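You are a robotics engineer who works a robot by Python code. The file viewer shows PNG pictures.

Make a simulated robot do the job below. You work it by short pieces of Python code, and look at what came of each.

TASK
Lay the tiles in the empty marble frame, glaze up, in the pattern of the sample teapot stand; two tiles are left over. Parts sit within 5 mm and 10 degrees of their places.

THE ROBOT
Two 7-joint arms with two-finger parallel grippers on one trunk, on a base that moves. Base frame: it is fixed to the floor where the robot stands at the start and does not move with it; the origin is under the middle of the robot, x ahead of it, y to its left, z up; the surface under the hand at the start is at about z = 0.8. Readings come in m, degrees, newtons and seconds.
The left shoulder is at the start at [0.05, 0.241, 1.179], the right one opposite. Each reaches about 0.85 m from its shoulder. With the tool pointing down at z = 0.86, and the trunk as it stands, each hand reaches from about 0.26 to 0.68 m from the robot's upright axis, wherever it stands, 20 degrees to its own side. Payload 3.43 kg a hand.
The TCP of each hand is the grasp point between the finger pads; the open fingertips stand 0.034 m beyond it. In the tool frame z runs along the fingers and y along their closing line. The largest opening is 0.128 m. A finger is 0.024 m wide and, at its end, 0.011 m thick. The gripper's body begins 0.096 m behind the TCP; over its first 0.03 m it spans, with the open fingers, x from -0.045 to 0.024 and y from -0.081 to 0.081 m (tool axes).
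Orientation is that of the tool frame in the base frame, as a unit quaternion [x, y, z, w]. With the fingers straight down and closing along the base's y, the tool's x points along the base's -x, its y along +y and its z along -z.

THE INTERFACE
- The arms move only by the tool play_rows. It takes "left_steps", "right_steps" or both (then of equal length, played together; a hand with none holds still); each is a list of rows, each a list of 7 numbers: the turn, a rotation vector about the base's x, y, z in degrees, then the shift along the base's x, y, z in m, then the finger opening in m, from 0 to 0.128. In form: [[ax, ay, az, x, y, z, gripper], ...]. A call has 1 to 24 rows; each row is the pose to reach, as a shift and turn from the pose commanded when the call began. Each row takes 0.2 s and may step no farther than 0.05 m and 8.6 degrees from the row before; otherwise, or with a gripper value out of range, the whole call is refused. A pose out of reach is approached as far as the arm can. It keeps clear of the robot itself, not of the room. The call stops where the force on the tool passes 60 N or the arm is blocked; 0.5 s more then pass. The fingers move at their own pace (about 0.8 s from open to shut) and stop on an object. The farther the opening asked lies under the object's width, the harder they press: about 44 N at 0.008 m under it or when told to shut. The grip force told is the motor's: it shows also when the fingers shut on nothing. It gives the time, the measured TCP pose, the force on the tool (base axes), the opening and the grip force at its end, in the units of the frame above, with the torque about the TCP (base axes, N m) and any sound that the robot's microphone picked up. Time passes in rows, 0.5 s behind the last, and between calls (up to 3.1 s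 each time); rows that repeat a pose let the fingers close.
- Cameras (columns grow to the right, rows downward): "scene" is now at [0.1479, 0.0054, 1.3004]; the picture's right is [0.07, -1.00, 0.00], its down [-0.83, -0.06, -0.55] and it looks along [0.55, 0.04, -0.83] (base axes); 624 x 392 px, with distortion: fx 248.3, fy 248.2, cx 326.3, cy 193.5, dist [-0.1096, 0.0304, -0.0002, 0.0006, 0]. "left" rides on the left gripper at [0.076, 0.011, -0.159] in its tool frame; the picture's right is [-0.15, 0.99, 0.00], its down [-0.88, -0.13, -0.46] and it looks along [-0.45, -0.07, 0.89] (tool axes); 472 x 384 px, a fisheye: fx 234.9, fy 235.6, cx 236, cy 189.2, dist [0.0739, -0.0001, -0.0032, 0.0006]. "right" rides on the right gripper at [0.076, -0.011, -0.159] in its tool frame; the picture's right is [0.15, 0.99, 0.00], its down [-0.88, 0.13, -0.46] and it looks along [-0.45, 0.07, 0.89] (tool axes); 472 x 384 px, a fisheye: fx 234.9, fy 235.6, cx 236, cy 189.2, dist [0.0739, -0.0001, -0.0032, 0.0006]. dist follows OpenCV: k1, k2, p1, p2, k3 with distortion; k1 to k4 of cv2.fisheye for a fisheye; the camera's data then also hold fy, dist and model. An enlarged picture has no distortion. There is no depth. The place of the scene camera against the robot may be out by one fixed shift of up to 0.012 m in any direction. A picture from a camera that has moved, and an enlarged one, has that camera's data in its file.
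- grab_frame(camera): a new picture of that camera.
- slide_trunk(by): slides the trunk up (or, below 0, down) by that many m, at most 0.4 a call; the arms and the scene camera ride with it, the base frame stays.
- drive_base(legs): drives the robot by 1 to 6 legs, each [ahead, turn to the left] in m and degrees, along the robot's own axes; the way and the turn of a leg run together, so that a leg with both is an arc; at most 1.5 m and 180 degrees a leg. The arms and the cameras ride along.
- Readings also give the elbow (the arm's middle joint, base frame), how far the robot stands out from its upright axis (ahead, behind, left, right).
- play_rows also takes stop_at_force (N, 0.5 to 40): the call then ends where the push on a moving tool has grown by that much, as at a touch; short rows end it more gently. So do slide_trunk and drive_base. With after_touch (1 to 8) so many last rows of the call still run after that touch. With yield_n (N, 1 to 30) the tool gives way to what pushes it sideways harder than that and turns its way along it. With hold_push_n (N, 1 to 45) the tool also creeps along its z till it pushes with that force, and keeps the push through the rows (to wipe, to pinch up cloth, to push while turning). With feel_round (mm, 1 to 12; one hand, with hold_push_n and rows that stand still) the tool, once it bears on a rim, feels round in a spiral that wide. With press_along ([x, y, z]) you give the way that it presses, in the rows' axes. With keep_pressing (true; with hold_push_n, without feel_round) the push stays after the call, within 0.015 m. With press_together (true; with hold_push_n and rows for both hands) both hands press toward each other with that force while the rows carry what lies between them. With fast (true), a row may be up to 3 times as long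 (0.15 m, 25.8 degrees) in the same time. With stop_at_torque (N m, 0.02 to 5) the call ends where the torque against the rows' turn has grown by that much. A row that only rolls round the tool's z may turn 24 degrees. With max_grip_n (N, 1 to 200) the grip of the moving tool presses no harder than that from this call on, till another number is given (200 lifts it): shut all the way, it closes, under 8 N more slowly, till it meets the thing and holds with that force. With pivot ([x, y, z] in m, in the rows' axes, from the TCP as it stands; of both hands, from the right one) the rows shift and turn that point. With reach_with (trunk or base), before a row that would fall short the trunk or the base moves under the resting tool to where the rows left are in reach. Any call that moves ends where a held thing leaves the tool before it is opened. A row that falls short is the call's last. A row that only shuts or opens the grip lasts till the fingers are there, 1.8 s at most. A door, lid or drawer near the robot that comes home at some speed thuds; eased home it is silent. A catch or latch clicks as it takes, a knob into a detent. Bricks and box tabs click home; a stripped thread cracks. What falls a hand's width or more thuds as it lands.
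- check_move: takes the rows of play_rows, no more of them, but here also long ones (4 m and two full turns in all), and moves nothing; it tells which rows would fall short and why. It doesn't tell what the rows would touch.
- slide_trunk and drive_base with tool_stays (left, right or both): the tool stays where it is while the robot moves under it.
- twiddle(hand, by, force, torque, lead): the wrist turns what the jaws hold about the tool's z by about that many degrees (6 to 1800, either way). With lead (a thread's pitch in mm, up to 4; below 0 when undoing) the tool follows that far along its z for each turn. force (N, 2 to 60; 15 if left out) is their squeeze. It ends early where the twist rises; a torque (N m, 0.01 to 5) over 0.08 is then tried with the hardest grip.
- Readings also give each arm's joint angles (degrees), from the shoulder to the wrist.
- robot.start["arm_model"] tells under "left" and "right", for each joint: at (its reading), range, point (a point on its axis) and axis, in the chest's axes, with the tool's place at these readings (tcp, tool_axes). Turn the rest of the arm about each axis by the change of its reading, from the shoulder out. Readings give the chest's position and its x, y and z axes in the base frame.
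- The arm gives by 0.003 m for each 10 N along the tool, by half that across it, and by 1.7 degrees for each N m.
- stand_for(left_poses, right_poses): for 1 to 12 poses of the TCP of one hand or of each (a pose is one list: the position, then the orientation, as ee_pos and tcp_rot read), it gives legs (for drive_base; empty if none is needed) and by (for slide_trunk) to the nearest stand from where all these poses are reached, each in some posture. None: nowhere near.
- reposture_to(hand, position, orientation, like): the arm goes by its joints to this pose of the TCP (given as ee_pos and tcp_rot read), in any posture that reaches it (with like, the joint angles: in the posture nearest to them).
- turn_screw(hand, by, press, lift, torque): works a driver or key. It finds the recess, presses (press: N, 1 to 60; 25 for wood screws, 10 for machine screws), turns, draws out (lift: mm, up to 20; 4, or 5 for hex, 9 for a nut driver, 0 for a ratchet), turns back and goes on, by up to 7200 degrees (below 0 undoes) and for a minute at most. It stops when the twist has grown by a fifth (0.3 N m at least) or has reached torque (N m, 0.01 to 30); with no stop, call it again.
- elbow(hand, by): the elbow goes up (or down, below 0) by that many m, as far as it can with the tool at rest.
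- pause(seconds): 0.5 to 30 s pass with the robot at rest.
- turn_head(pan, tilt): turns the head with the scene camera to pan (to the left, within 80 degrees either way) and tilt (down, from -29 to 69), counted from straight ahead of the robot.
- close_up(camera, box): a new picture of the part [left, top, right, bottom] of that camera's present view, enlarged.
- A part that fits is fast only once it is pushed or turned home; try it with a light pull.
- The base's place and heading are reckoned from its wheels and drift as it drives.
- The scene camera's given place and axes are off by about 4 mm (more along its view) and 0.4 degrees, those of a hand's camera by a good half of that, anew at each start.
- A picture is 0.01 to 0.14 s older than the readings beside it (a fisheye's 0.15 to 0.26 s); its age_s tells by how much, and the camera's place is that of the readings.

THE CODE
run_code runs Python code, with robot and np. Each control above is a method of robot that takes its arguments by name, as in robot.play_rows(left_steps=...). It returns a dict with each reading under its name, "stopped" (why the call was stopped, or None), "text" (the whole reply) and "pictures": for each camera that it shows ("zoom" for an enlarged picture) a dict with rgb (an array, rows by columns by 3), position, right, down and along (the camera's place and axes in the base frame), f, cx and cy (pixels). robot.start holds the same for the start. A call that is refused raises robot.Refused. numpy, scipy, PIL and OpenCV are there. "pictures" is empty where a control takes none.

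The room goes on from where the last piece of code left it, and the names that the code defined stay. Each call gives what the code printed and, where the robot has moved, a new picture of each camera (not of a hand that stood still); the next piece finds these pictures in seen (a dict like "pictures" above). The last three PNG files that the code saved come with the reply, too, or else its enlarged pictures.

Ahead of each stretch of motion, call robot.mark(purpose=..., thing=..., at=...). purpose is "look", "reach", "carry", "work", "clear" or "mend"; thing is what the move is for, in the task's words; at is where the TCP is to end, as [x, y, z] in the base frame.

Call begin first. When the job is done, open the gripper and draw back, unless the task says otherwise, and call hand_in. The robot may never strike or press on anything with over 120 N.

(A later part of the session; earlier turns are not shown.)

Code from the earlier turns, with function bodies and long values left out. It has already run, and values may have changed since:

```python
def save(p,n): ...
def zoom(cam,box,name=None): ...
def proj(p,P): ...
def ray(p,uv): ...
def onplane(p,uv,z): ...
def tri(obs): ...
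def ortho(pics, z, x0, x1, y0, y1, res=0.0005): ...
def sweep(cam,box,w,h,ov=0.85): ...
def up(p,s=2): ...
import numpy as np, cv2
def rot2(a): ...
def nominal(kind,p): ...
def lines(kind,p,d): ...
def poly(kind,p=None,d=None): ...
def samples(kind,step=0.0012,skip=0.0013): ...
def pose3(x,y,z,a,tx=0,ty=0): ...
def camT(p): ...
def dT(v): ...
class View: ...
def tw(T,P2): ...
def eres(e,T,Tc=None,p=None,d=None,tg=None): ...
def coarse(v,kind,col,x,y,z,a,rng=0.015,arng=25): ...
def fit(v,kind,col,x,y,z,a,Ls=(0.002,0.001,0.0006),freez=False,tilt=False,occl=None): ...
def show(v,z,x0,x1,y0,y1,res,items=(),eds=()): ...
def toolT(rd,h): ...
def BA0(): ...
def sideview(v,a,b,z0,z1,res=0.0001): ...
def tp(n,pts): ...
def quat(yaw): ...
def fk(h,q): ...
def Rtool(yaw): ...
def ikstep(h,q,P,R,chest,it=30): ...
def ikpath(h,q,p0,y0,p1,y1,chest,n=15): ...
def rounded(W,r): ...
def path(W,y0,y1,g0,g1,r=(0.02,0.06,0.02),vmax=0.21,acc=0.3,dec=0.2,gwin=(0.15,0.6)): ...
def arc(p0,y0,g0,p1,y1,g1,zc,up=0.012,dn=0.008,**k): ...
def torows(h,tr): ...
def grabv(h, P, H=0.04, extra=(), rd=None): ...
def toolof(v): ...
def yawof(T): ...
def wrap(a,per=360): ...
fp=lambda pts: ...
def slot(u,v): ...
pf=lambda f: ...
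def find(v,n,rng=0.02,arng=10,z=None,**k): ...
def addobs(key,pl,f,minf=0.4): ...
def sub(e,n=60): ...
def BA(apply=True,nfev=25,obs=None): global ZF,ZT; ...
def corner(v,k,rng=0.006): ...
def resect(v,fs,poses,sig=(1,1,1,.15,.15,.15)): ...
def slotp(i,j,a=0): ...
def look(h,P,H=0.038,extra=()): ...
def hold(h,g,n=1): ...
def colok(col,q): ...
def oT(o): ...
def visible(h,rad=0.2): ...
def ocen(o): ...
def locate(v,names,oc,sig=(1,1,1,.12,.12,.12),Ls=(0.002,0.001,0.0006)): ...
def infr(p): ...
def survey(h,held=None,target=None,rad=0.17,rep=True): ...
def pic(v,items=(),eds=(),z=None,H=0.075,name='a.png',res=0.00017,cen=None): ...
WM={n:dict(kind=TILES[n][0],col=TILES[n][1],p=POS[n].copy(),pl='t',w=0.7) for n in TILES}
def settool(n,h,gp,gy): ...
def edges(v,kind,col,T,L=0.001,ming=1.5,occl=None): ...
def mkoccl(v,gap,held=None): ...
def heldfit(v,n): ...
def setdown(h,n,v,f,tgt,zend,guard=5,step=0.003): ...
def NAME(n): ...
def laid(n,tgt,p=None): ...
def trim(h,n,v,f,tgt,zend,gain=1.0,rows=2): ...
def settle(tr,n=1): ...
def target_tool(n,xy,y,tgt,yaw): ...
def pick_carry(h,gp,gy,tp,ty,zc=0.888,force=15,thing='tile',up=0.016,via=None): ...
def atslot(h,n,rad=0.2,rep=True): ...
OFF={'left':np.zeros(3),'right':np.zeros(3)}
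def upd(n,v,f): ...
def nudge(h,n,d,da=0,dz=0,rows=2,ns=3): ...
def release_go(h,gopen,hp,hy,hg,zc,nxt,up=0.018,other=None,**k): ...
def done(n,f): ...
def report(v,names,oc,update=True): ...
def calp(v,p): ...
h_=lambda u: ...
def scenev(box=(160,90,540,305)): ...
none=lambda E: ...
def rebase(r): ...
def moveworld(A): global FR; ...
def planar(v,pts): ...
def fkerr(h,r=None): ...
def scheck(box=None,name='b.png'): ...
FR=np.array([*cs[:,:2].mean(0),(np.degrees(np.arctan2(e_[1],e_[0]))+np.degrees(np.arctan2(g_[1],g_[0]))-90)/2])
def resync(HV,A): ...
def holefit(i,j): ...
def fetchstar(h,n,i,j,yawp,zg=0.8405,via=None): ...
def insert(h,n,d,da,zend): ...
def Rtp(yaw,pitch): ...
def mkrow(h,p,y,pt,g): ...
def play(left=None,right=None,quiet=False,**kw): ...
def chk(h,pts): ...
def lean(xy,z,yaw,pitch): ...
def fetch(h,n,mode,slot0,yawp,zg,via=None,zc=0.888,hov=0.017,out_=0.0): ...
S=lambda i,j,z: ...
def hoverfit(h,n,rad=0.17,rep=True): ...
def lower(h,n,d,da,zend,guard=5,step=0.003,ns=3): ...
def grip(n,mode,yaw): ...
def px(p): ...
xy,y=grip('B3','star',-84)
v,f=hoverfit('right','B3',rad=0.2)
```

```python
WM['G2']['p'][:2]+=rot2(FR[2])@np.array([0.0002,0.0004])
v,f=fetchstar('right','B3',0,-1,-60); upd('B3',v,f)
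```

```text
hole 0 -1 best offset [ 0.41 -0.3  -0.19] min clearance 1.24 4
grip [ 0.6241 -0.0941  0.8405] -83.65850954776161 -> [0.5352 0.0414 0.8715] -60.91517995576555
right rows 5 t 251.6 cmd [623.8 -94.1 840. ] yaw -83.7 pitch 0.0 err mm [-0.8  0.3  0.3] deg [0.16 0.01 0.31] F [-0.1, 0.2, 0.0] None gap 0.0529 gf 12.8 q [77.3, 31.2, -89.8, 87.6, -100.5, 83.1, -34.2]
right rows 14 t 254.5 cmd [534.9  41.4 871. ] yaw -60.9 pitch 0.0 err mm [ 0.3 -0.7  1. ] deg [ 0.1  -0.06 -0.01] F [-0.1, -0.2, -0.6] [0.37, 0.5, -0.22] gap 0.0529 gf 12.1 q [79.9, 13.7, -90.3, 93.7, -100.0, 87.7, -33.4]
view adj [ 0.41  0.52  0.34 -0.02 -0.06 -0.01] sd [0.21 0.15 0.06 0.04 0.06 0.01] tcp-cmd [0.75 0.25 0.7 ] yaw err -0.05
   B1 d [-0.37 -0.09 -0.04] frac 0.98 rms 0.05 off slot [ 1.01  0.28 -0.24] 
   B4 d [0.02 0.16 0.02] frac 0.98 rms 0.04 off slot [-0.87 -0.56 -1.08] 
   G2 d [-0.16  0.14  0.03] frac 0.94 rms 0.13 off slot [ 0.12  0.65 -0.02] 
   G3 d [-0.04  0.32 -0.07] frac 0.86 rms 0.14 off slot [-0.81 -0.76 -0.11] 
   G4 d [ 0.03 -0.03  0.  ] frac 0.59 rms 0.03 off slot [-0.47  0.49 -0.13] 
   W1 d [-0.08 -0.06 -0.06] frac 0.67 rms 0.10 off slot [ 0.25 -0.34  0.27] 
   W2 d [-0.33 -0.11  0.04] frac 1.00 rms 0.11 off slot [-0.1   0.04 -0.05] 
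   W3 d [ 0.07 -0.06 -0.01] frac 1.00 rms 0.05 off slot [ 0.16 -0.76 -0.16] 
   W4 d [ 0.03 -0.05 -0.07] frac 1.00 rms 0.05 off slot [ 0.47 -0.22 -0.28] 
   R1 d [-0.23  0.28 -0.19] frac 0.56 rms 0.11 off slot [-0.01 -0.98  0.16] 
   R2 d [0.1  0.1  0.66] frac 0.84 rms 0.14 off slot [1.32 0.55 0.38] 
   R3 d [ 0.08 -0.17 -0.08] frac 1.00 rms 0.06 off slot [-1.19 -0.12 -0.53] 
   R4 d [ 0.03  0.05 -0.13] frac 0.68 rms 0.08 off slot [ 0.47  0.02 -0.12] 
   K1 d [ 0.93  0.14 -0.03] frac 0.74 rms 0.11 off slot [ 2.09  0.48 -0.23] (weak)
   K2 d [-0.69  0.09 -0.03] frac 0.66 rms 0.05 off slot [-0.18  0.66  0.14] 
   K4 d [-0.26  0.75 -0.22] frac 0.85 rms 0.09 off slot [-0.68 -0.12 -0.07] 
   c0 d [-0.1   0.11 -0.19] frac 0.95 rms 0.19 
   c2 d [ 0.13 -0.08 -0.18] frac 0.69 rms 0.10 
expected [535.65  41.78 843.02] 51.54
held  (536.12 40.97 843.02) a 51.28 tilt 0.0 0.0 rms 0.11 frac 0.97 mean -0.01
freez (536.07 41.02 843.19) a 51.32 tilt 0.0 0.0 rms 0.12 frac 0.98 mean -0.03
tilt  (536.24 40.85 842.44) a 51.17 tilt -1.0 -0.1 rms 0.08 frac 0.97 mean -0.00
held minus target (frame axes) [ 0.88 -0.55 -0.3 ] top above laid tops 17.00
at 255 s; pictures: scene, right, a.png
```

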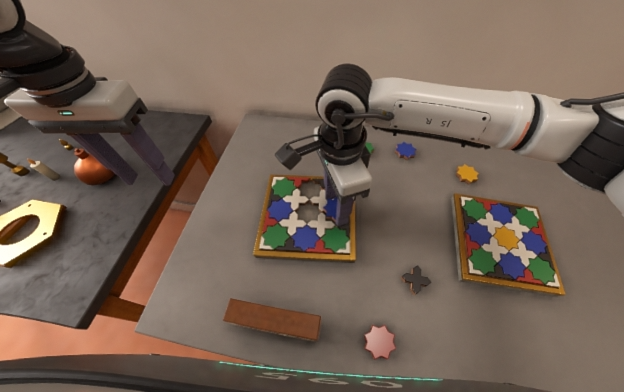

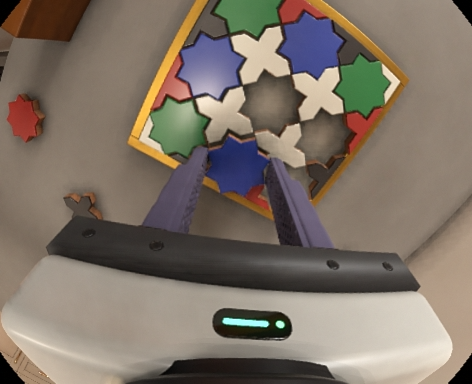

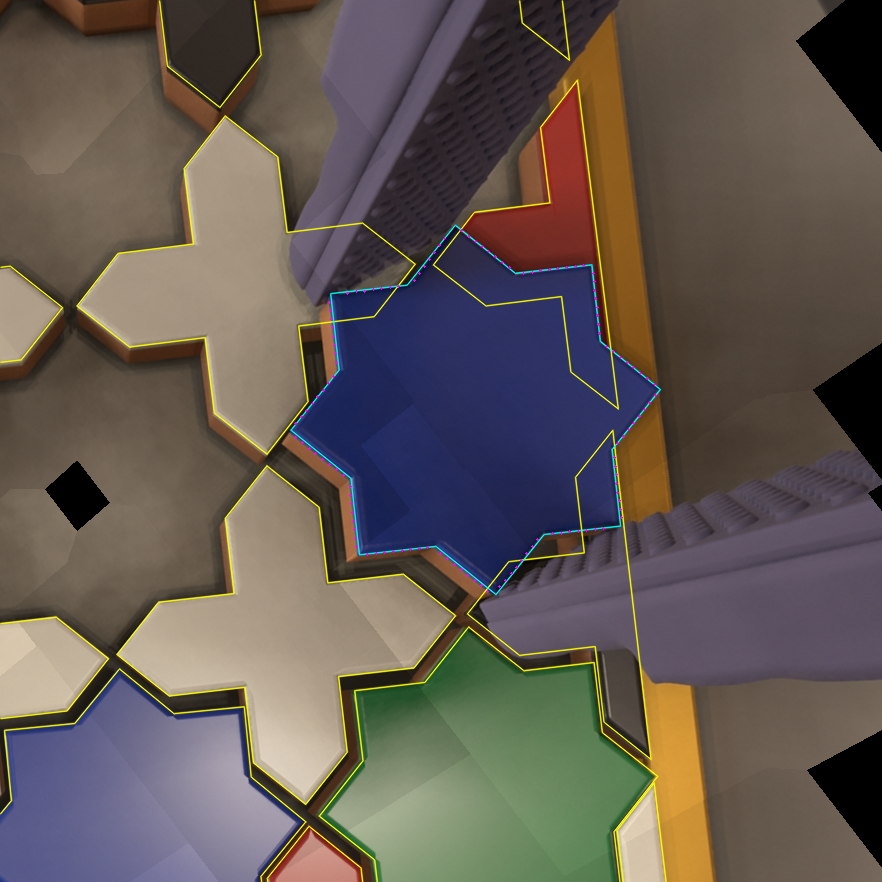

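```python
r=insert('right','B3',[-1.0,0.1],0.3,0.8620)
v,f=atslot('right','B3',rep=False)
```

```text
right rows 7 t 256.1 cmd [533.9  41.5 862. ] yaw -60.6 pitch 0.0 err mm [-1.5 -1.   0.3] deg [ 0.26 -0.02  0.36] F [-0.7, 0.2, -0.3] [-0.11, -0.34, -0.82] gap 0.0529 gf 12.8 q [79.1, 13.6, -91.1, 93.5, -100.9, 86.9, -33.8]
[-0.11, -0.34, -0.82]
view adj [ 0.05  0.76 -0.27 -0.07 -0.11  0.02] sd [0.17 0.13 0.06 0.03 0.05 0.01] tcp-cmd [ 0.12  0.55 -0.37] yaw err 0.17
expected [534.51  41.35 832.94] 51.79
held  (534.48 41.36 832.94) a 51.74 tilt 0.0 0.0 rms 0.10 frac 0.98 mean -0.02
freez (534.48 41.35 832.92) a 51.73 tilt 0.0 0.0 rms 0.10 frac 0.98 mean -0.02
tilt  (534.62 41.20 832.25) a 51.65 tilt -1.0 -0.2 rms 0.07 frac 0.95 mean -0.01
held minus target (frame axes) [-0.7   0.02  0.15] top above laid tops 6.92
at 256 s; pictures: scene, right, a.png
```

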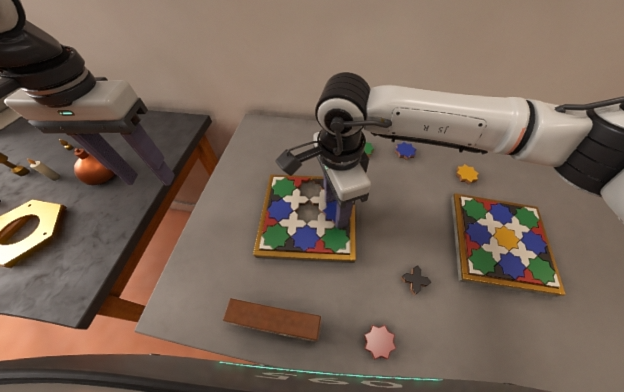

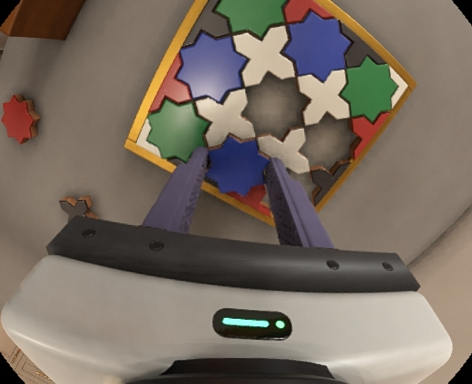

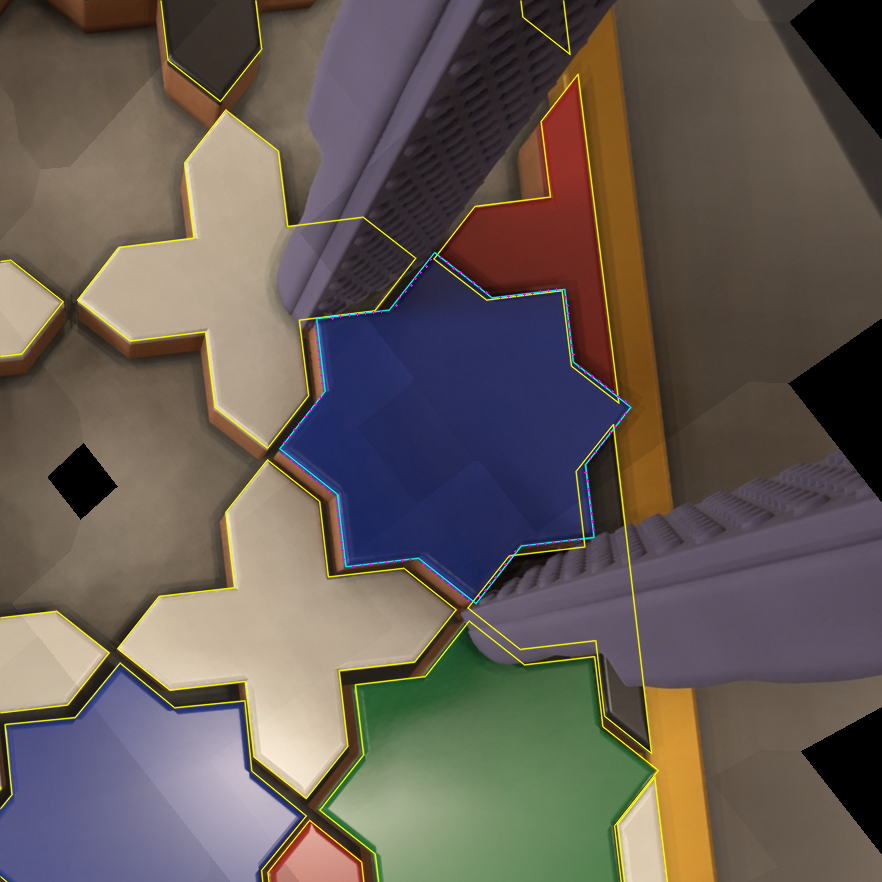

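```python
done('B3',f)
xy,y=grip('Y','star',-60)
r=release_go('right',0.061,np.array([*(xy-OFF['right'][:2]),0.864]),y,0.068,0.888,NAME('Y'),up=0.008,dec=0.13,vmax=0.19)
v,f=hoverfit('right','Y',rad=0.2)
vs=scheck()
```

```text
opened 0.0609 256.7
right rows 17 t 260.4 cmd [ 712.2 -274.5  864. ] yaw -60.4 pitch 0.0 err mm [-0.1  0.9  1.3] deg [ 0.3  -0.17  0.13] F [0.1, 0.3, -0.2] None gap 0.0675 gf 0.1 q [79.8, 42.8, -86.5, 66.9, -95.4, 83.8, -89.9]
view adj [ 0.35  0.69  0.37 -0.02 -0.02  0.2 ] sd [0.4  0.44 0.26 0.1  0.1  0.05] tcp-cmd [0.39 1.45 0.61] yaw err 0.09
Y (712.41 -274.49 811.81) a 7.20 tilt 0.0 0.0 rms 0.06 frac 1.00 mean -0.04 was [ 712.4658 -274.5101    7.1166]
scene adj [-0.87 -0.   -0.55  0.01 -0.08 -0.03]
   B1 d [-0.12  0.05  0.08] frac 0.84 rms 0.07 off slot [ 0.9   0.34 -0.16] 
   B3 d [ 0.04 -0.06  0.2 ] frac 0.96 rms 0.12 off slot [-0.36 -0.27  0.21] 
   B4 d [-0.14  0.1   0.04] frac 0.84 rms 0.07 off slot [-1.04 -0.6  -1.07] 
   G2 d [0.02 0.02 0.09] frac 0.83 rms 0.12 off slot [0.14 0.67 0.08] 
   G3 d [-0.17  0.23 -0.1 ] frac 0.98 rms 0.06 off slot [-0.95 -0.83 -0.14] 
   G4 d [-0.03 -0.04  0.01] frac 0.98 rms 0.11 off slot [-0.54  0.49 -0.13] 
   W1 d [-0.08 -0.15  0.02] frac 0.76 rms 0.11 off slot [ 0.25 -0.43  0.35] 
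   W2 d [-0.39 -0.08  0.  ] frac 0.75 rms 0.09 off slot [-0.16  0.07 -0.08] 
   W3 d [-0.04 -0.06 -0.06] frac 0.86 rms 0.13 off slot [ 0.05 -0.76 -0.21] 
   W4 d [-0.04 -0.11 -0.09] frac 0.92 rms 0.13 off slot [ 0.39 -0.28 -0.3 ] 
   R1 d [-0.1  -0.13 -0.17] frac 0.84 rms 0.11 off slot [ 0.07 -1.4   0.18] 
   R2 d [-0.03  0.01 -0.14] frac 0.62 rms 0.09 off slot [1.3  0.56 0.23] 
   R3 d [ 0.16 -0.11 -0.18] frac 1.00 rms 0.09 off slot [-1.1  -0.07 -0.63] 
   R4 d [0.43 0.04 0.01] frac 0.67 rms 0.11 off slot [ 0.87 -0.04  0.02] 
   K1 d [0.46 0.03 0.04] frac 0.68 rms 0.08 off slot [ 1.61  0.43 -0.16] 
   K2 d [ 0.01 -0.13  0.09] frac 0.60 rms 0.06 off slot [-0.19  0.53  0.22] 
   K3 d [ 1.21 -0.32 -0.07] frac 0.71 rms 0.08 off slot [ 1.49 -0.58 -0.2 ] 
   K4 d [ 0.88 -0.26  1.34] frac 0.68 rms 0.12 off slot [ 0.16 -0.48  1.27] (weak)
at 260 s; pictures: scene, right, h.png, b.png
```

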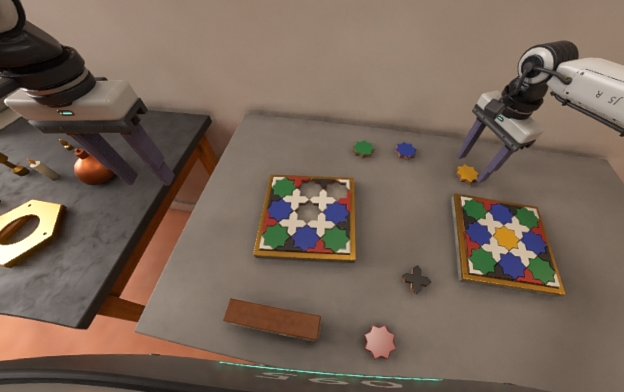

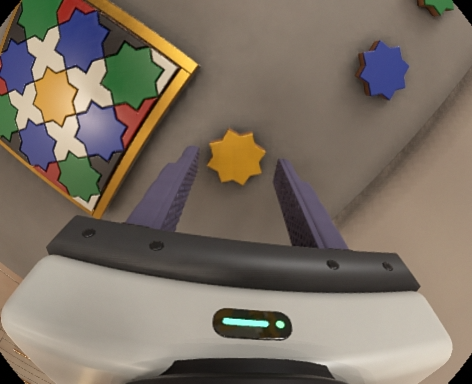

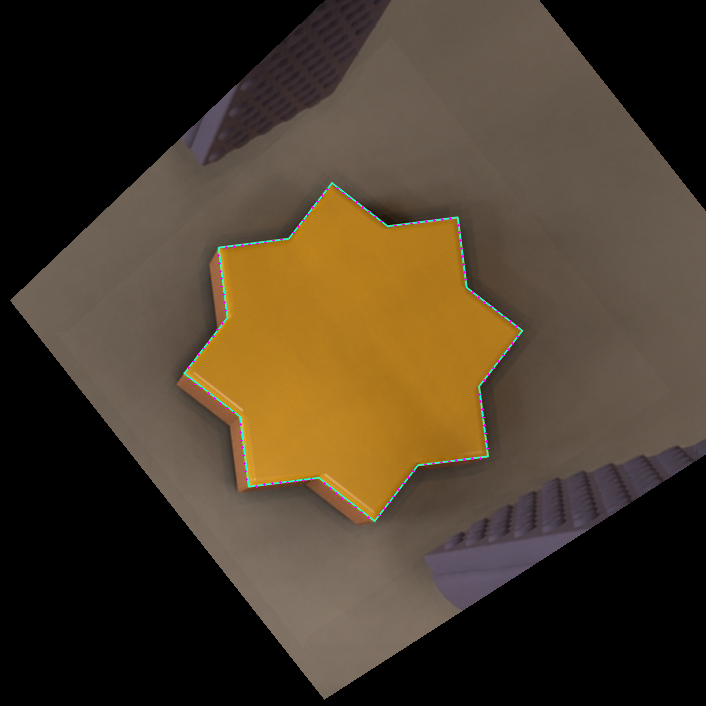

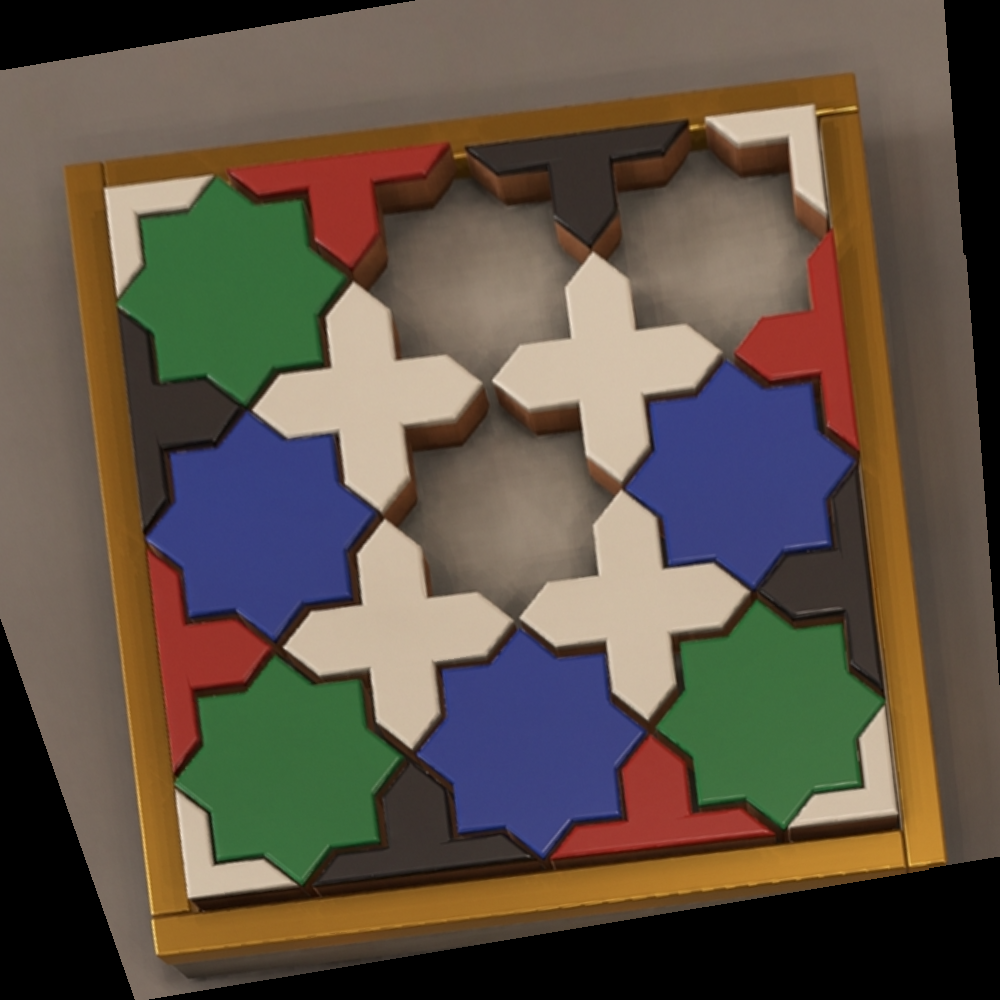

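```python
v,f=fetchstar('right','Y',0,0,-60); upd('Y',v,f)
```

```text
hole 0 0 best offset [ 0.4  -0.26  0.19] min clearance 1.11 4
grip [ 0.7124 -0.2745  0.8405] -60.297841079350206 -> [0.5281 0.101  0.8715] -60.6311992786434
right rows 5 t 263.2 cmd [ 712.1 -274.5  840. ] yaw -60.3 pitch 0.0 err mm [-0.1  0.6 -0.1] deg [ 0.3  -0.17  0.04] F [-0.4, 0.2, 1.2] None gap 0.053 gf 12.7 q [77.4, 42.1, -86.9, 65.5, -96.2, 81.0, -90.5]
right rows 20 t 267.3 cmd [527.8 101.  871. ] yaw -60.6 pitch 0.0 err mm [-0.   1.9  0.4] deg [ 0.3  -0.17  0.37] F [-0.2, -0.7, -0.8] [0.07, -0.09, -0.35] gap 0.053 gf 12.7 q [80.9, 2.5, -90.9, 84.0, -99.0, 87.5, -32.5]
view adj [ 0.36  1.45 -0.49  0.03 -0.1  -0.06] sd [0.2  0.16 0.09 0.04 0.05 0.01] tcp-cmd [ 0.44  2.32 -0.53] yaw err 0.21
   B1 d [-0.05  0.08  0.07] frac 1.00 rms 0.09 off slot [ 0.97  0.37 -0.17] 
   B3 d [-0.14  0.09  0.13] frac 0.45 rms 0.11 off slot [-0.53 -0.1   0.13] (weak)
   B4 d [-0.03  0.11 -0.01] frac 0.84 rms 0.08 off slot [-0.93 -0.6  -1.11] 
   G2 d [-0.1   0.09  0.07] frac 0.87 rms 0.13 off slot [0.03 0.75 0.06] 
   G3 d [0.02 0.03 0.22] frac 0.50 rms 0.14 off slot [-0.78 -1.05  0.18] (weak)
   G4 d [ 0.06 -0.02 -0.01] frac 1.00 rms 0.05 off slot [-0.45  0.51 -0.15] 
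   W1 d [-0.08  0.05 -0.03] frac 0.62 rms 0.09 off slot [ 0.26 -0.23  0.3 ] 
   W2 d [-0.19 -0.1   0.08] frac 0.53 rms 0.12 off slot [0.03 0.03 0.  ] (weak)
   W3 d [ 0.06 -0.06 -0.03] frac 0.82 rms 0.06 off slot [ 0.16 -0.77 -0.18] 
   R2 d [-0.04 -0.05 -0.22] frac 0.68 rms 0.14 off slot [1.28 0.5  0.16] 
   R3 d [ 0.04 -0.08 -0.01] frac 0.96 rms 0.14 off slot [-1.22 -0.03 -0.46] 
   R4 d [ 0.04 -0.02 -0.15] frac 1.00 rms 0.06 off slot [ 0.47 -0.05 -0.14] 
   K1 d [-0.1   0.   -0.09] frac 0.90 rms 0.13 off slot [ 1.05  0.47 -0.29] (weak)
   K4 d [-0.07 -0.   -0.02] frac 0.91 rms 0.13 off slot [-0.76 -0.11 -0.08] (weak)
   c0 d [-0.08  0.07 -0.14] frac 0.62 rms 0.07 
   c2 d [-0.03  0.64 -0.1 ] frac 0.74 rms 0.12 
   c3 d [-0.02 -0.04 -0.09] frac 0.97 rms 0.07 
expected [528.34 103.45 841.78] 7.08
held  (529.04 102.28 841.78) a 7.02 tilt 0.0 0.0 rms 0.12 frac 0.92 mean 0.01
freez (528.98 102.36 842.06) a 7.01 tilt 0.0 0.0 rms 0.11 frac 0.91 mean -0.02
tilt  (529.09 102.26 841.60) a 6.83 tilt -1.0 0.4 rms 0.10 frac 0.95 mean -0.01
held minus target (frame axes) [1.04 1.14 0.15] top above laid tops 15.77
at 267 s; pictures: scene, right, a.png
```

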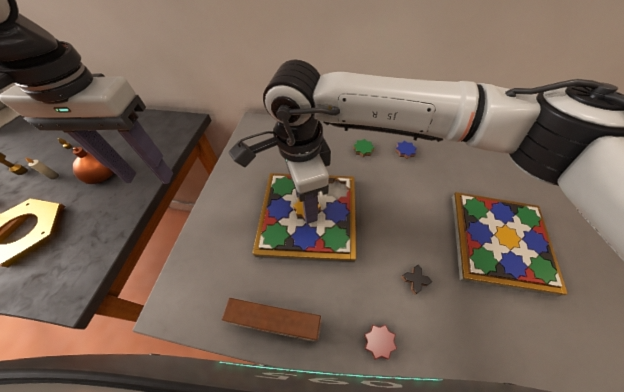

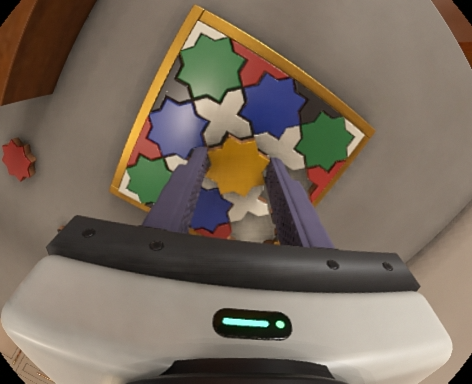

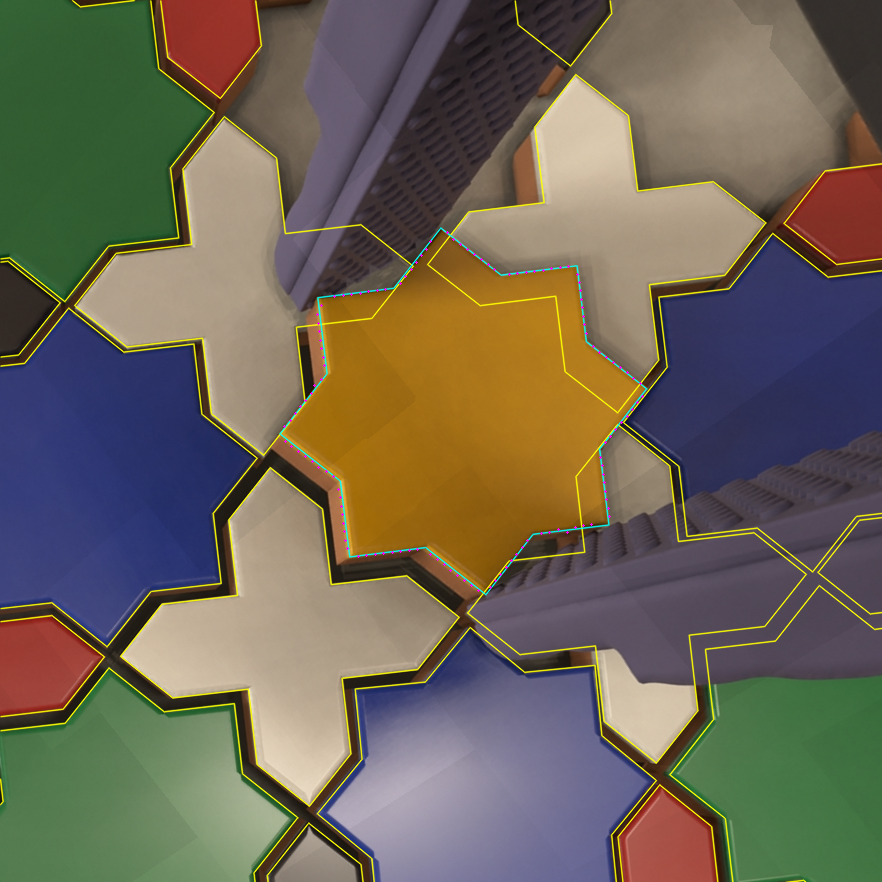

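```python
nudge('right','Y',[-0.8,-0.25],da=-0.1,dz=-2.0,rows=3,ns=2)
v,f=atslot('right','Y',rep=False); upd('Y',v,f)
```

```text
right rows 5 t 268.4 cmd [527.  100.8 869. ] yaw -60.7 pitch 0.0 err mm [-0.1  0.5  0.7] deg [ 0.3  -0.17 -0.19] F [0.0, -0.2, -0.8] [0.01, 0.15, -0.99] gap 0.053 gf 12.8 q [80.8, 2.9, -91.0, 84.4, -99.1, 87.4, -31.8]
fk [3.51 2.91 1.64]
view adj [ 1.26  0.4   0.11 -0.07 -0.08  0.08] sd [0.19 0.16 0.09 0.04 0.05 0.02] tcp-cmd [ 1.35  0.43 -0.  ] yaw err -0.20
expected [529.17 100.14 840.32] 6.51
held  (529.24 100.14 840.32) a 6.52 tilt 0.0 0.0 rms 0.11 frac 0.95 mean 0.01
freez (529.15 100.23 840.69) a 6.49 tilt 0.0 0.0 rms 0.10 frac 0.94 mean -0.02
tilt  (529.29 100.09 840.08) a 6.31 tilt -1.1 0.3 rms 0.09 frac 0.96 mean -0.00
held minus target (frame axes) [ 0.99 -1.01 -0.35] top above laid tops 14.30
at 268 s; pictures: scene, a.png
```

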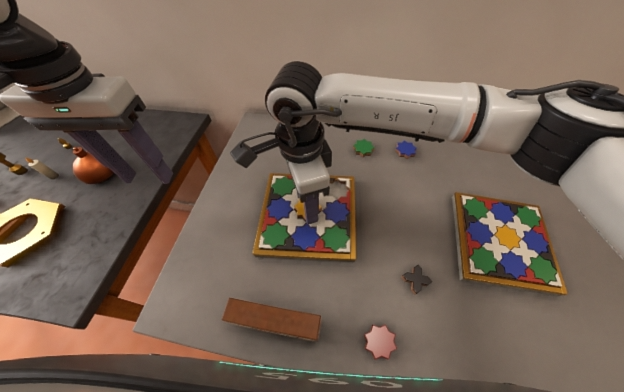

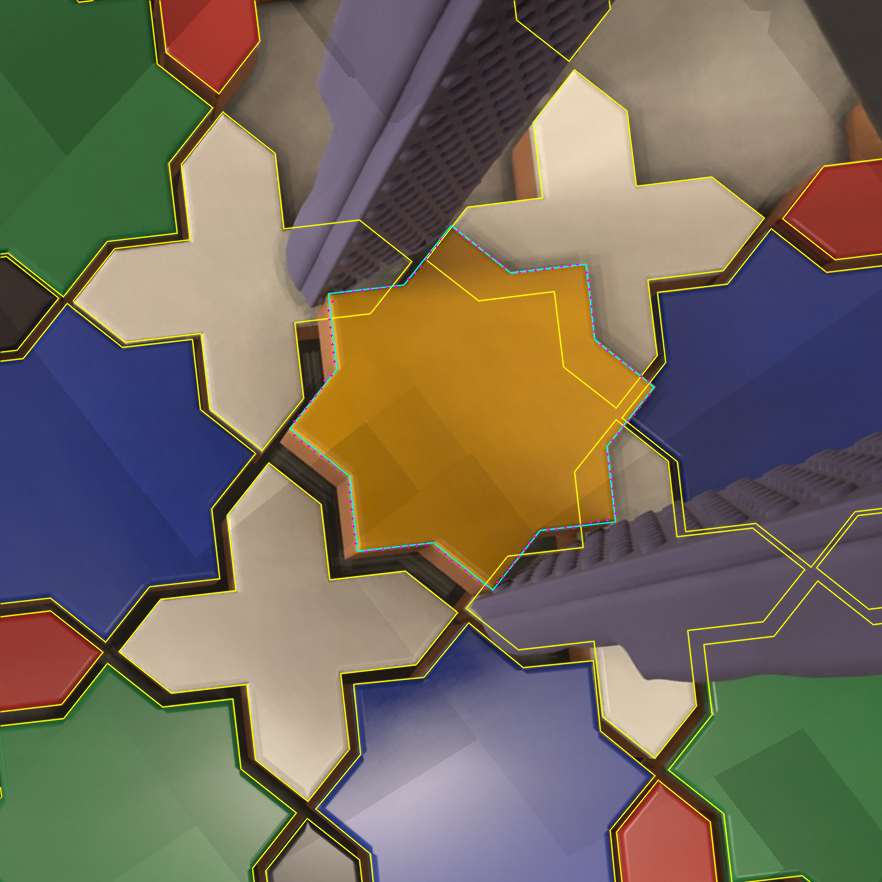

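```python
r=insert('right','Y',[-0.5,0.8],0.15,0.8624)
v,f=atslot('right','Y',rep=False)
```

```text
right rows 6 t 269.8 cmd [526.5 101.6 862.4] yaw -60.6 pitch 0.0 err mm [-0.8 -1.3 -0.3] deg [ 0.1  -0.06  0.07] F [-0.3, 0.2, -0.6] [-0.01, -0.15, -0.51] gap 0.053 gf 13.0 q [80.2, 2.8, -91.6, 84.1, -99.6, 86.8, -32.3]
[-0.01, -0.15, -0.51]
view adj [ 0.72 -0.1  -0.18 -0.07 -0.06 -0.1 ] sd [0.19 0.16 0.09 0.04 0.05 0.02] tcp-cmd [ 0.69 -0.01 -0.24] yaw err 0.05
expected [528.03 100.47 833.48] 6.91
held  (528.03 100.49 833.48) a 6.89 tilt 0.0 0.0 rms 0.10 frac 0.95 mean 0.05
freez (527.88 100.63 834.02) a 6.88 tilt 0.0 0.0 rms 0.09 frac 0.95 mean -0.01
tilt  (528.00 100.53 833.58) a 6.76 tilt -0.8 0.2 rms 0.07 frac 0.96 mean -0.00
held minus target (frame axes) [-0.18 -0.52  0.02] top above laid tops 7.46
at 270 s; pictures: scene, right, a.png
```

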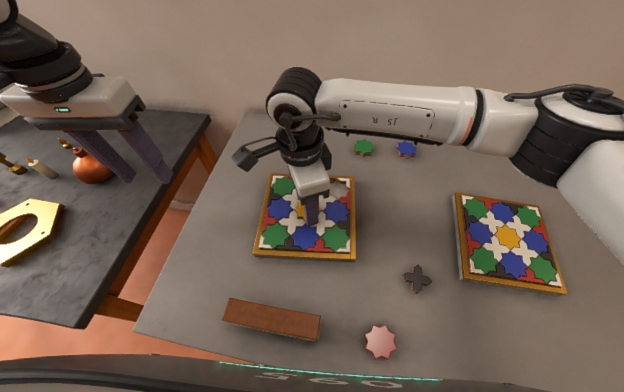

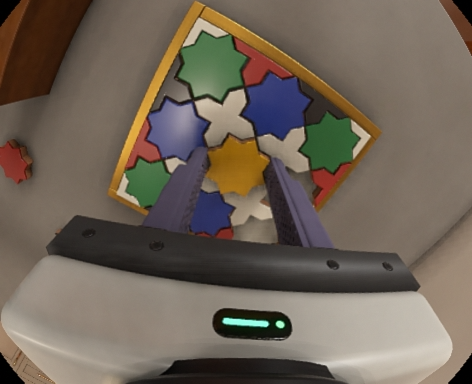

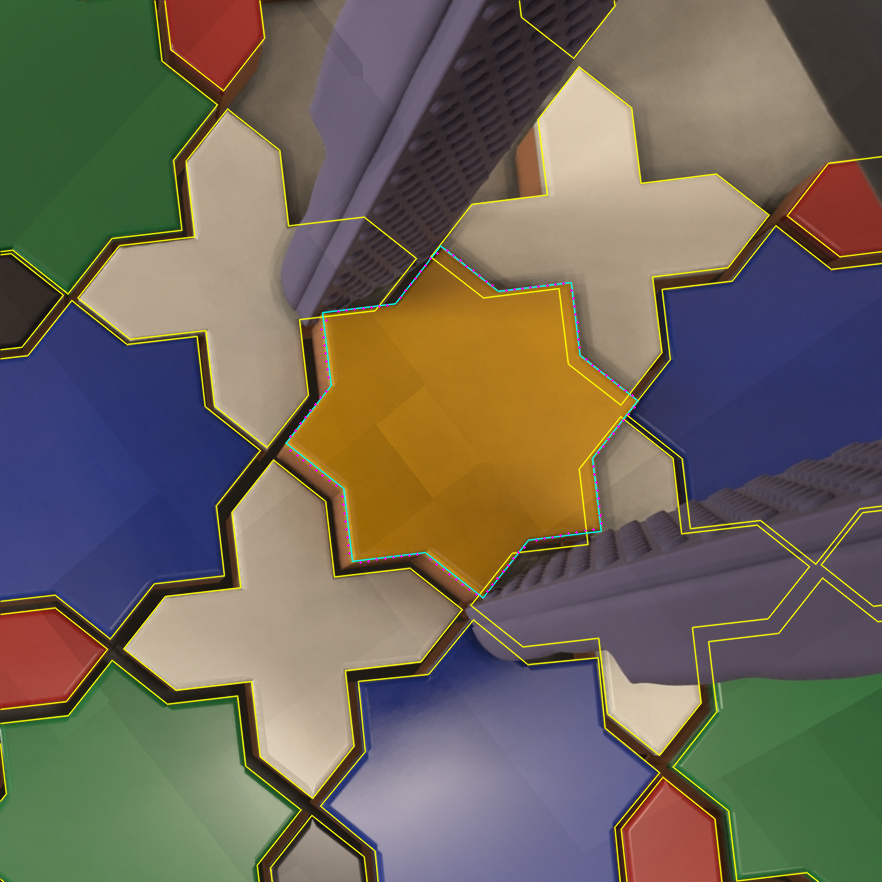

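```python
done('Y',f)
xy,y=grip('B2','star',-11)
print(xy,y,chk('right',[(np.array([*xy,0.886]),y,0.),(np.array([*xy,0.864]),y,0.),(np.array([*xy,0.840]),y,0.)]))
```

```text
[ 0.7656 -0.1157] -10.775052201598456 every row is in reach
at 270 s; pictures: scene
```

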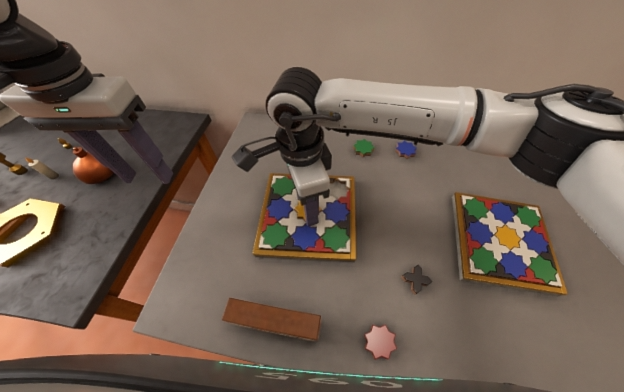

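```python
r=release_go('right',0.061,np.array([*(xy-OFF['right'][:2]),0.864]),y,0.068,0.886,NAME('B2'),up=0.008,dec=0.13,vmax=0.19)
v,f=hoverfit('right','B2',rad=0.2)
vs=scheck()
```

```text
opened 0.0611 270.4
right rows 16 t 273.9 cmd [ 765.3 -115.7  864. ] yaw -10.8 pitch 0.0 err mm [-1.1  1.5  1.2] deg [0.24 0.09 0.22] F [0.5, 0.3, 0.4] None gap 0.0678 gf 0.1 q [82.8, 11.7, -89.2, 35.8, -93.4, 83.8, -139.8]
view adj [-0.08  0.25  0.12 -0.01 -0.01  0.1 ] sd [0.42 0.42 0.32 0.1  0.11 0.07] tcp-cmd [-0.97  0.65 -0.37] yaw err 0.18
B2 (765.56 -115.67 811.81) a 11.39 tilt 0.0 0.0 rms 0.04 frac 1.00 mean -0.00 was [ 765.5855 -115.6649   11.7249]
scene adj [-0.42 -0.16 -0.48  0.03 -0.04 -0.02]
   B1 d [-0.04  0.04  0.12] frac 0.84 rms 0.07 off slot [ 0.98  0.33 -0.12] 
   B3 d [ 0.09 -0.05  0.16] frac 0.96 rms 0.11 off slot [-0.31 -0.26  0.17] 
   B4 d [-0.16  0.08  0.02] frac 0.88 rms 0.07 off slot [-1.06 -0.62 -1.08] 
   G2 d [-0.    0.    0.16] frac 0.79 rms 0.10 off slot [0.11 0.65 0.14] 
   G3 d [-0.17  0.23 -0.04] frac 0.98 rms 0.06 off slot [-0.95 -0.84 -0.08] 
   G4 d [-0.01 -0.05  0.  ] frac 0.95 rms 0.11 off slot [-0.52  0.49 -0.13] 
   Y d [-0.3   0.07  0.02] frac 0.75 rms 0.10 off slot [-0.17 -0.62  0.18] 
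   W1 d [-0.03 -0.15 -0.  ] frac 0.75 rms 0.14 off slot [ 0.29 -0.43  0.33] 
   W2 d [-0.37 -0.06  0.02] frac 0.74 rms 0.11 off slot [-0.14  0.09 -0.06] 
   W3 d [ 0.01 -0.05 -0.03] frac 0.90 rms 0.13 off slot [ 0.1  -0.75 -0.18] 
   W4 d [-0.01 -0.11 -0.08] frac 0.96 rms 0.13 off slot [ 0.43 -0.28 -0.29] 
   R1 d [-0.07 -0.08 -0.13] frac 0.83 rms 0.10 off slot [ 0.11 -1.36  0.22] 
   R2 d [-0.02  0.01 -0.1 ] frac 0.62 rms 0.10 off slot [1.3  0.56 0.27] 
   R3 d [ 0.12 -0.1  -0.21] frac 1.00 rms 0.09 off slot [-1.14 -0.06 -0.66] 
   R4 d [ 0.55  0.05 -0.09] frac 0.68 rms 0.12 off slot [ 0.98 -0.04 -0.08] 
   K1 d [0.5  0.03 0.06] frac 0.71 rms 0.09 off slot [ 1.65  0.43 -0.14] 
   K2 d [ 0.01 -0.16 -0.03] frac 0.59 rms 0.06 off slot [-0.19  0.5   0.11] 
   K3 d [ 1.34 -0.29  0.09] frac 0.69 rms 0.09 off slot [ 1.62 -0.56 -0.04] 
   K4 d [-0.2   0.04  0.13] frac 0.76 rms 0.10 off slot [-0.87 -0.06  0.07]
at 274 s; pictures: scene, right, h.png, b.png
```

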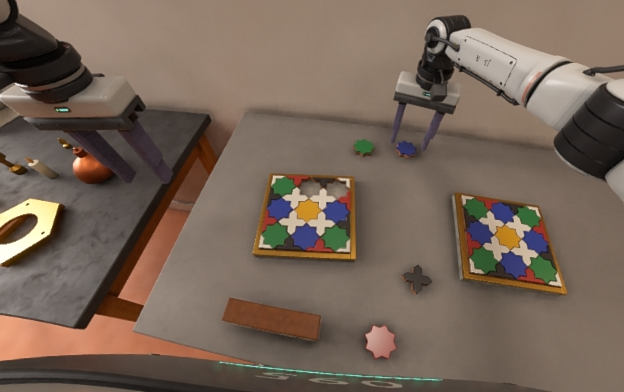

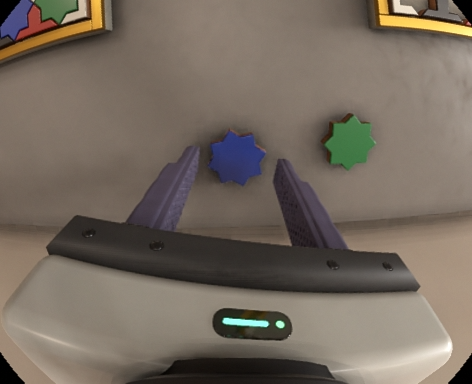

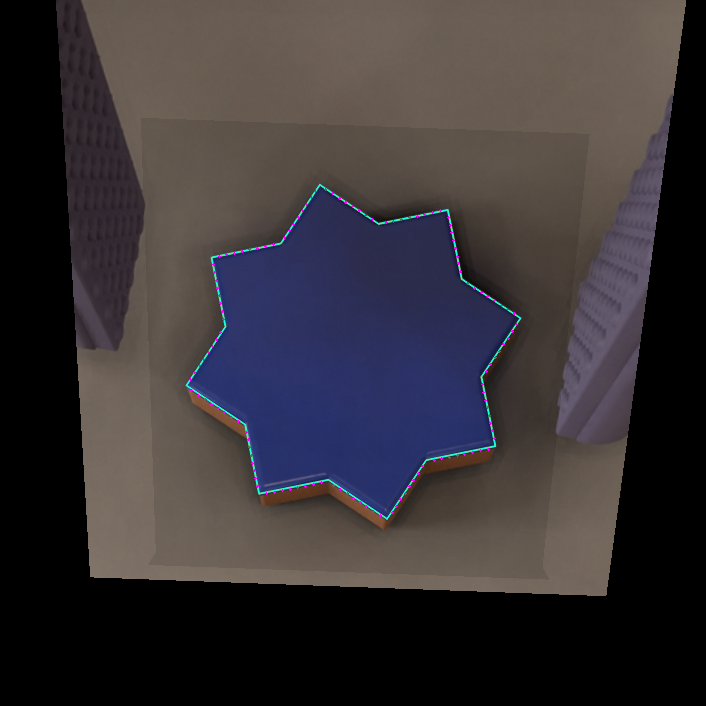

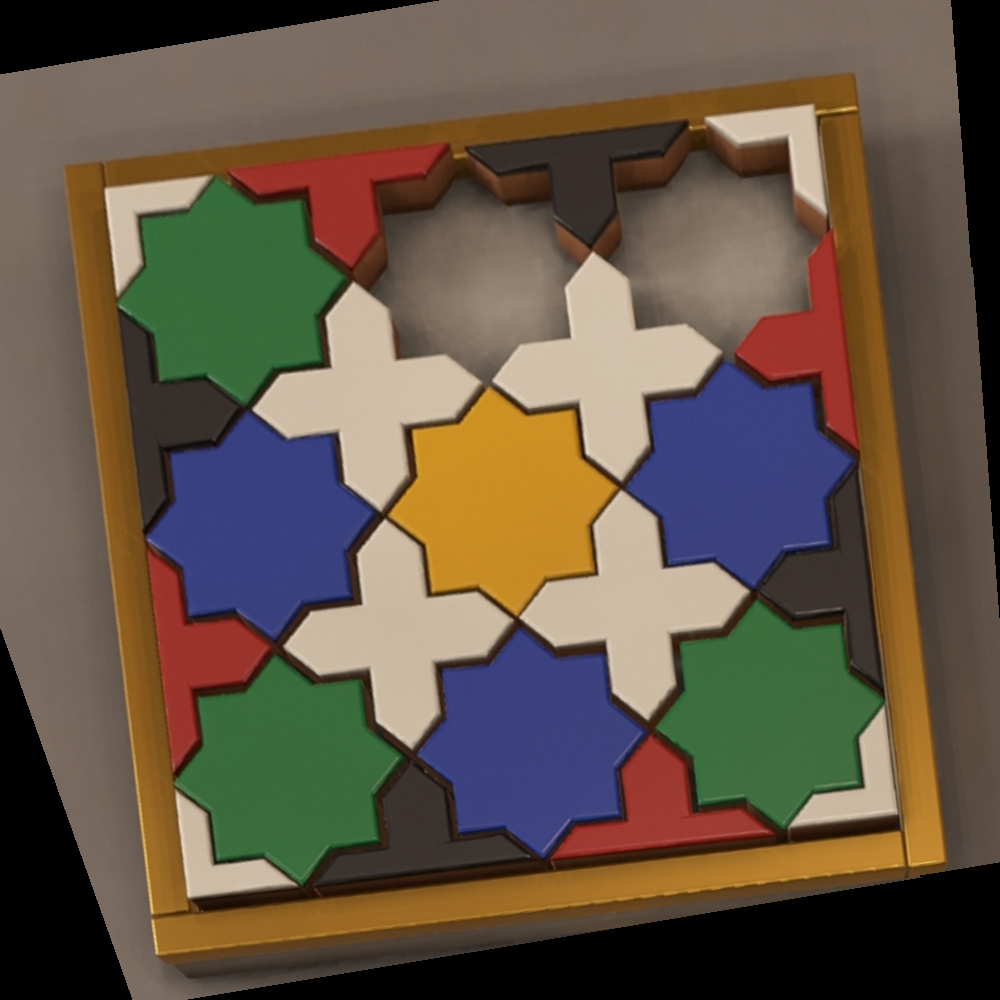

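```python
v,f=fetchstar('right','B2',1,0,-16); upd('B2',v,f)
```

```text
hole 1 0 best offset [0.08 0.4  0.1 ] min clearance 1.07 4
grip [ 0.7656 -0.1157  0.8405] -11.106428194334143 -> [0.5874 0.1085 0.8715] -15.697199935490247
right rows 5 t 276.6 cmd [ 765.3 -115.7  840. ] yaw -11.1 pitch 0.0 err mm [-1.3  0.5  1.1] deg [ 0.13  0.1  -0.03] F [-0.5, 0.4, 1.0] None gap 0.0528 gf 13.0 q [80.7, 10.3, -89.5, 32.7, -93.8, 81.7, -140.8]
right rows 17 t 280.1 cmd [587.1 108.5 871. ] yaw -15.7 pitch 0.0 err mm [-0.2 -0.6  1.4] deg [0.36 0.07 0.07] F [-0.1, 0.0, 0.2] [-0.35, 0.1, -0.7] gap 0.0528 gf 12.9 q [82.6, -1.1, -91.4, 68.1, -96.2, 85.8, -89.4]
view adj [ 0.47 -0.11  0.05  0.01 -0.03  0.01] sd [0.21 0.19 0.05 0.05 0.05 0.01] tcp-cmd [ 0.84 -0.13  0.52] yaw err 0.03
   B1 d [-0.04 -0.02  0.01] frac 0.99 rms 0.06 off slot [ 0.97  0.27 -0.23] 
   B3 d [0.01 0.09 0.09] frac 1.00 rms 0.10 off slot [-0.38 -0.11  0.1 ] 
   B4 d [-0.03  0.17  0.06] frac 0.91 rms 0.03 off slot [-0.92 -0.55 -1.05] 
   G2 d [-0.07 -0.    0.05] frac 0.86 rms 0.11 off slot [0.04 0.66 0.04] 
   G3 d [-0.09  0.28 -0.11] frac 1.00 rms 0.13 off slot [-0.87 -0.8  -0.14] 
   G4 d [ 0.02 -0.04 -0.1 ] frac 0.66 rms 0.05 off slot [-0.48  0.49 -0.24] 
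   Y d [-0.31  0.21  0.07] frac 1.00 rms 0.06 off slot [-0.17 -0.48  0.23] 
   W1 d [ 0.08 -0.06 -0.1 ] frac 0.76 rms 0.06 off slot [ 0.42 -0.36  0.23] 
   W2 d [-0.33 -0.05  0.05] frac 0.94 rms 0.06 off slot [-0.1   0.1  -0.03] 
   W3 d [ 0.03 -0.04 -0.01] frac 1.00 rms 0.07 off slot [ 0.13 -0.74 -0.16] 
   W4 d [-0.07 -0.02 -0.04] frac 1.00 rms 0.06 off slot [ 0.38 -0.18 -0.25] 
   R1 d [0.08 0.29 0.02] frac 0.86 rms 0.15 off slot [ 0.3  -1.01  0.37] 
   R3 d [ 0.06 -0.19 -0.06] frac 1.00 rms 0.11 off slot [-1.21 -0.14 -0.51] 
   R4 d [ 0.04  0.03 -0.14] frac 1.00 rms 0.06 off slot [ 0.47 -0.   -0.12] 
   K1 d [0.85 0.11 0.05] frac 0.88 rms 0.13 off slot [ 2.    0.46 -0.15] (weak)
   K3 d [0.74 0.18 0.15] frac 0.78 rms 0.10 off slot [ 1.08 -0.03  0.01] 
   c0 d [ 0.04 -0.04  0.07] frac 0.64 rms 0.11 
   c2 d [ 0.07 -0.06 -0.08] frac 0.74 rms 0.13 
expected [587.94 108.55 842.83] 6.83
held  (588.63 108.40 842.83) a 6.79 tilt 0.0 0.0 rms 0.09 frac 0.96 mean -0.03
freez (588.68 108.39 842.70) a 6.79 tilt 0.0 0.0 rms 0.08 frac 0.96 mean -0.02
tilt  (588.85 108.36 842.17) a 6.83 tilt 0.2 -0.7 rms 0.07 frac 0.96 mean -0.01
held minus target (frame axes) [ 1.17 -0.27 -0.01] top above laid tops 16.82
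at 280 s; pictures: scene, right, a.png
```

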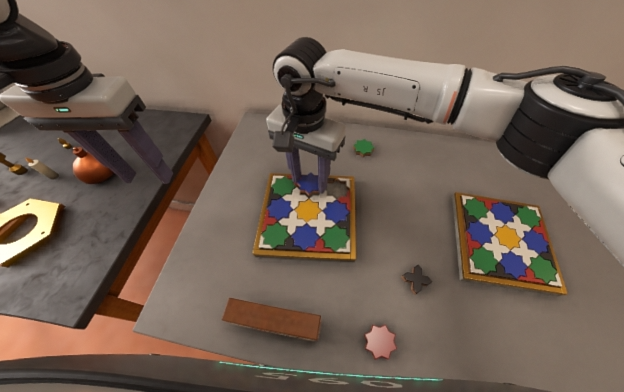

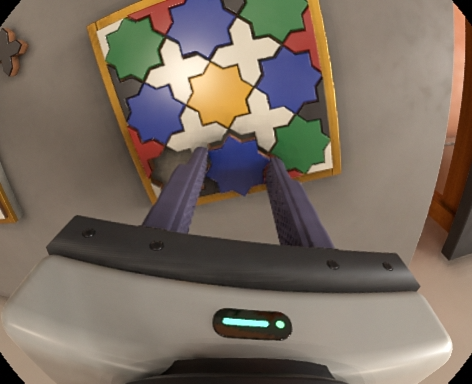

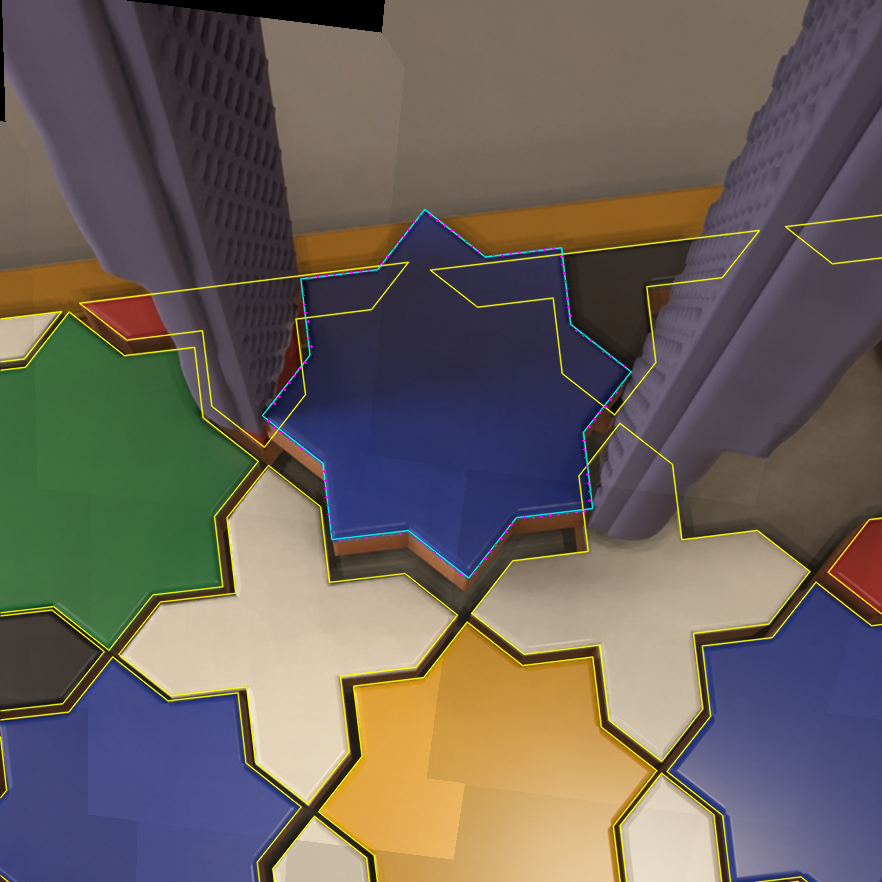

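```python
r=insert('right','B2',[-0.95,-0.05],0.0,0.8623)
v,f=atslot('right','B2',rep=False)
```

```text
right rows 7 t 281.9 cmd [586.2 108.5 862.3] yaw -15.7 pitch 0.0 err mm [-0.1  1.2  0.2] deg [0.36 0.07 0.07] F [0.0, -0.8, -1.0] [-0.19, -0.22, -0.45] gap 0.0528 gf 12.0 q [81.8, -1.3, -92.0, 67.7, -96.8, 84.9, -89.4]
[-0.19, -0.22, -0.45]
view adj [ 0.7   0.36 -0.06 -0.02 -0.07 -0.09] sd [0.18 0.17 0.05 0.05 0.05 0.01] tcp-cmd [ 0.89  0.81 -0.28] yaw err 0.03
expected [587.74 109.28 833.33] 6.79
held  (587.75 109.28 833.33) a 6.77 tilt 0.0 0.0 rms 0.10 frac 0.93 mean -0.05
freez (587.89 109.27 833.00) a 6.80 tilt 0.0 0.0 rms 0.09 frac 0.93 mean -0.02
tilt  (587.86 109.26 833.05) a 6.82 tilt 0.2 -0.0 rms 0.09 frac 0.93 mean -0.02
held minus target (frame axes) [ 0.41  0.71 -0.03] top above laid tops 7.32
at 282 s; pictures: scene, right, a.png
```

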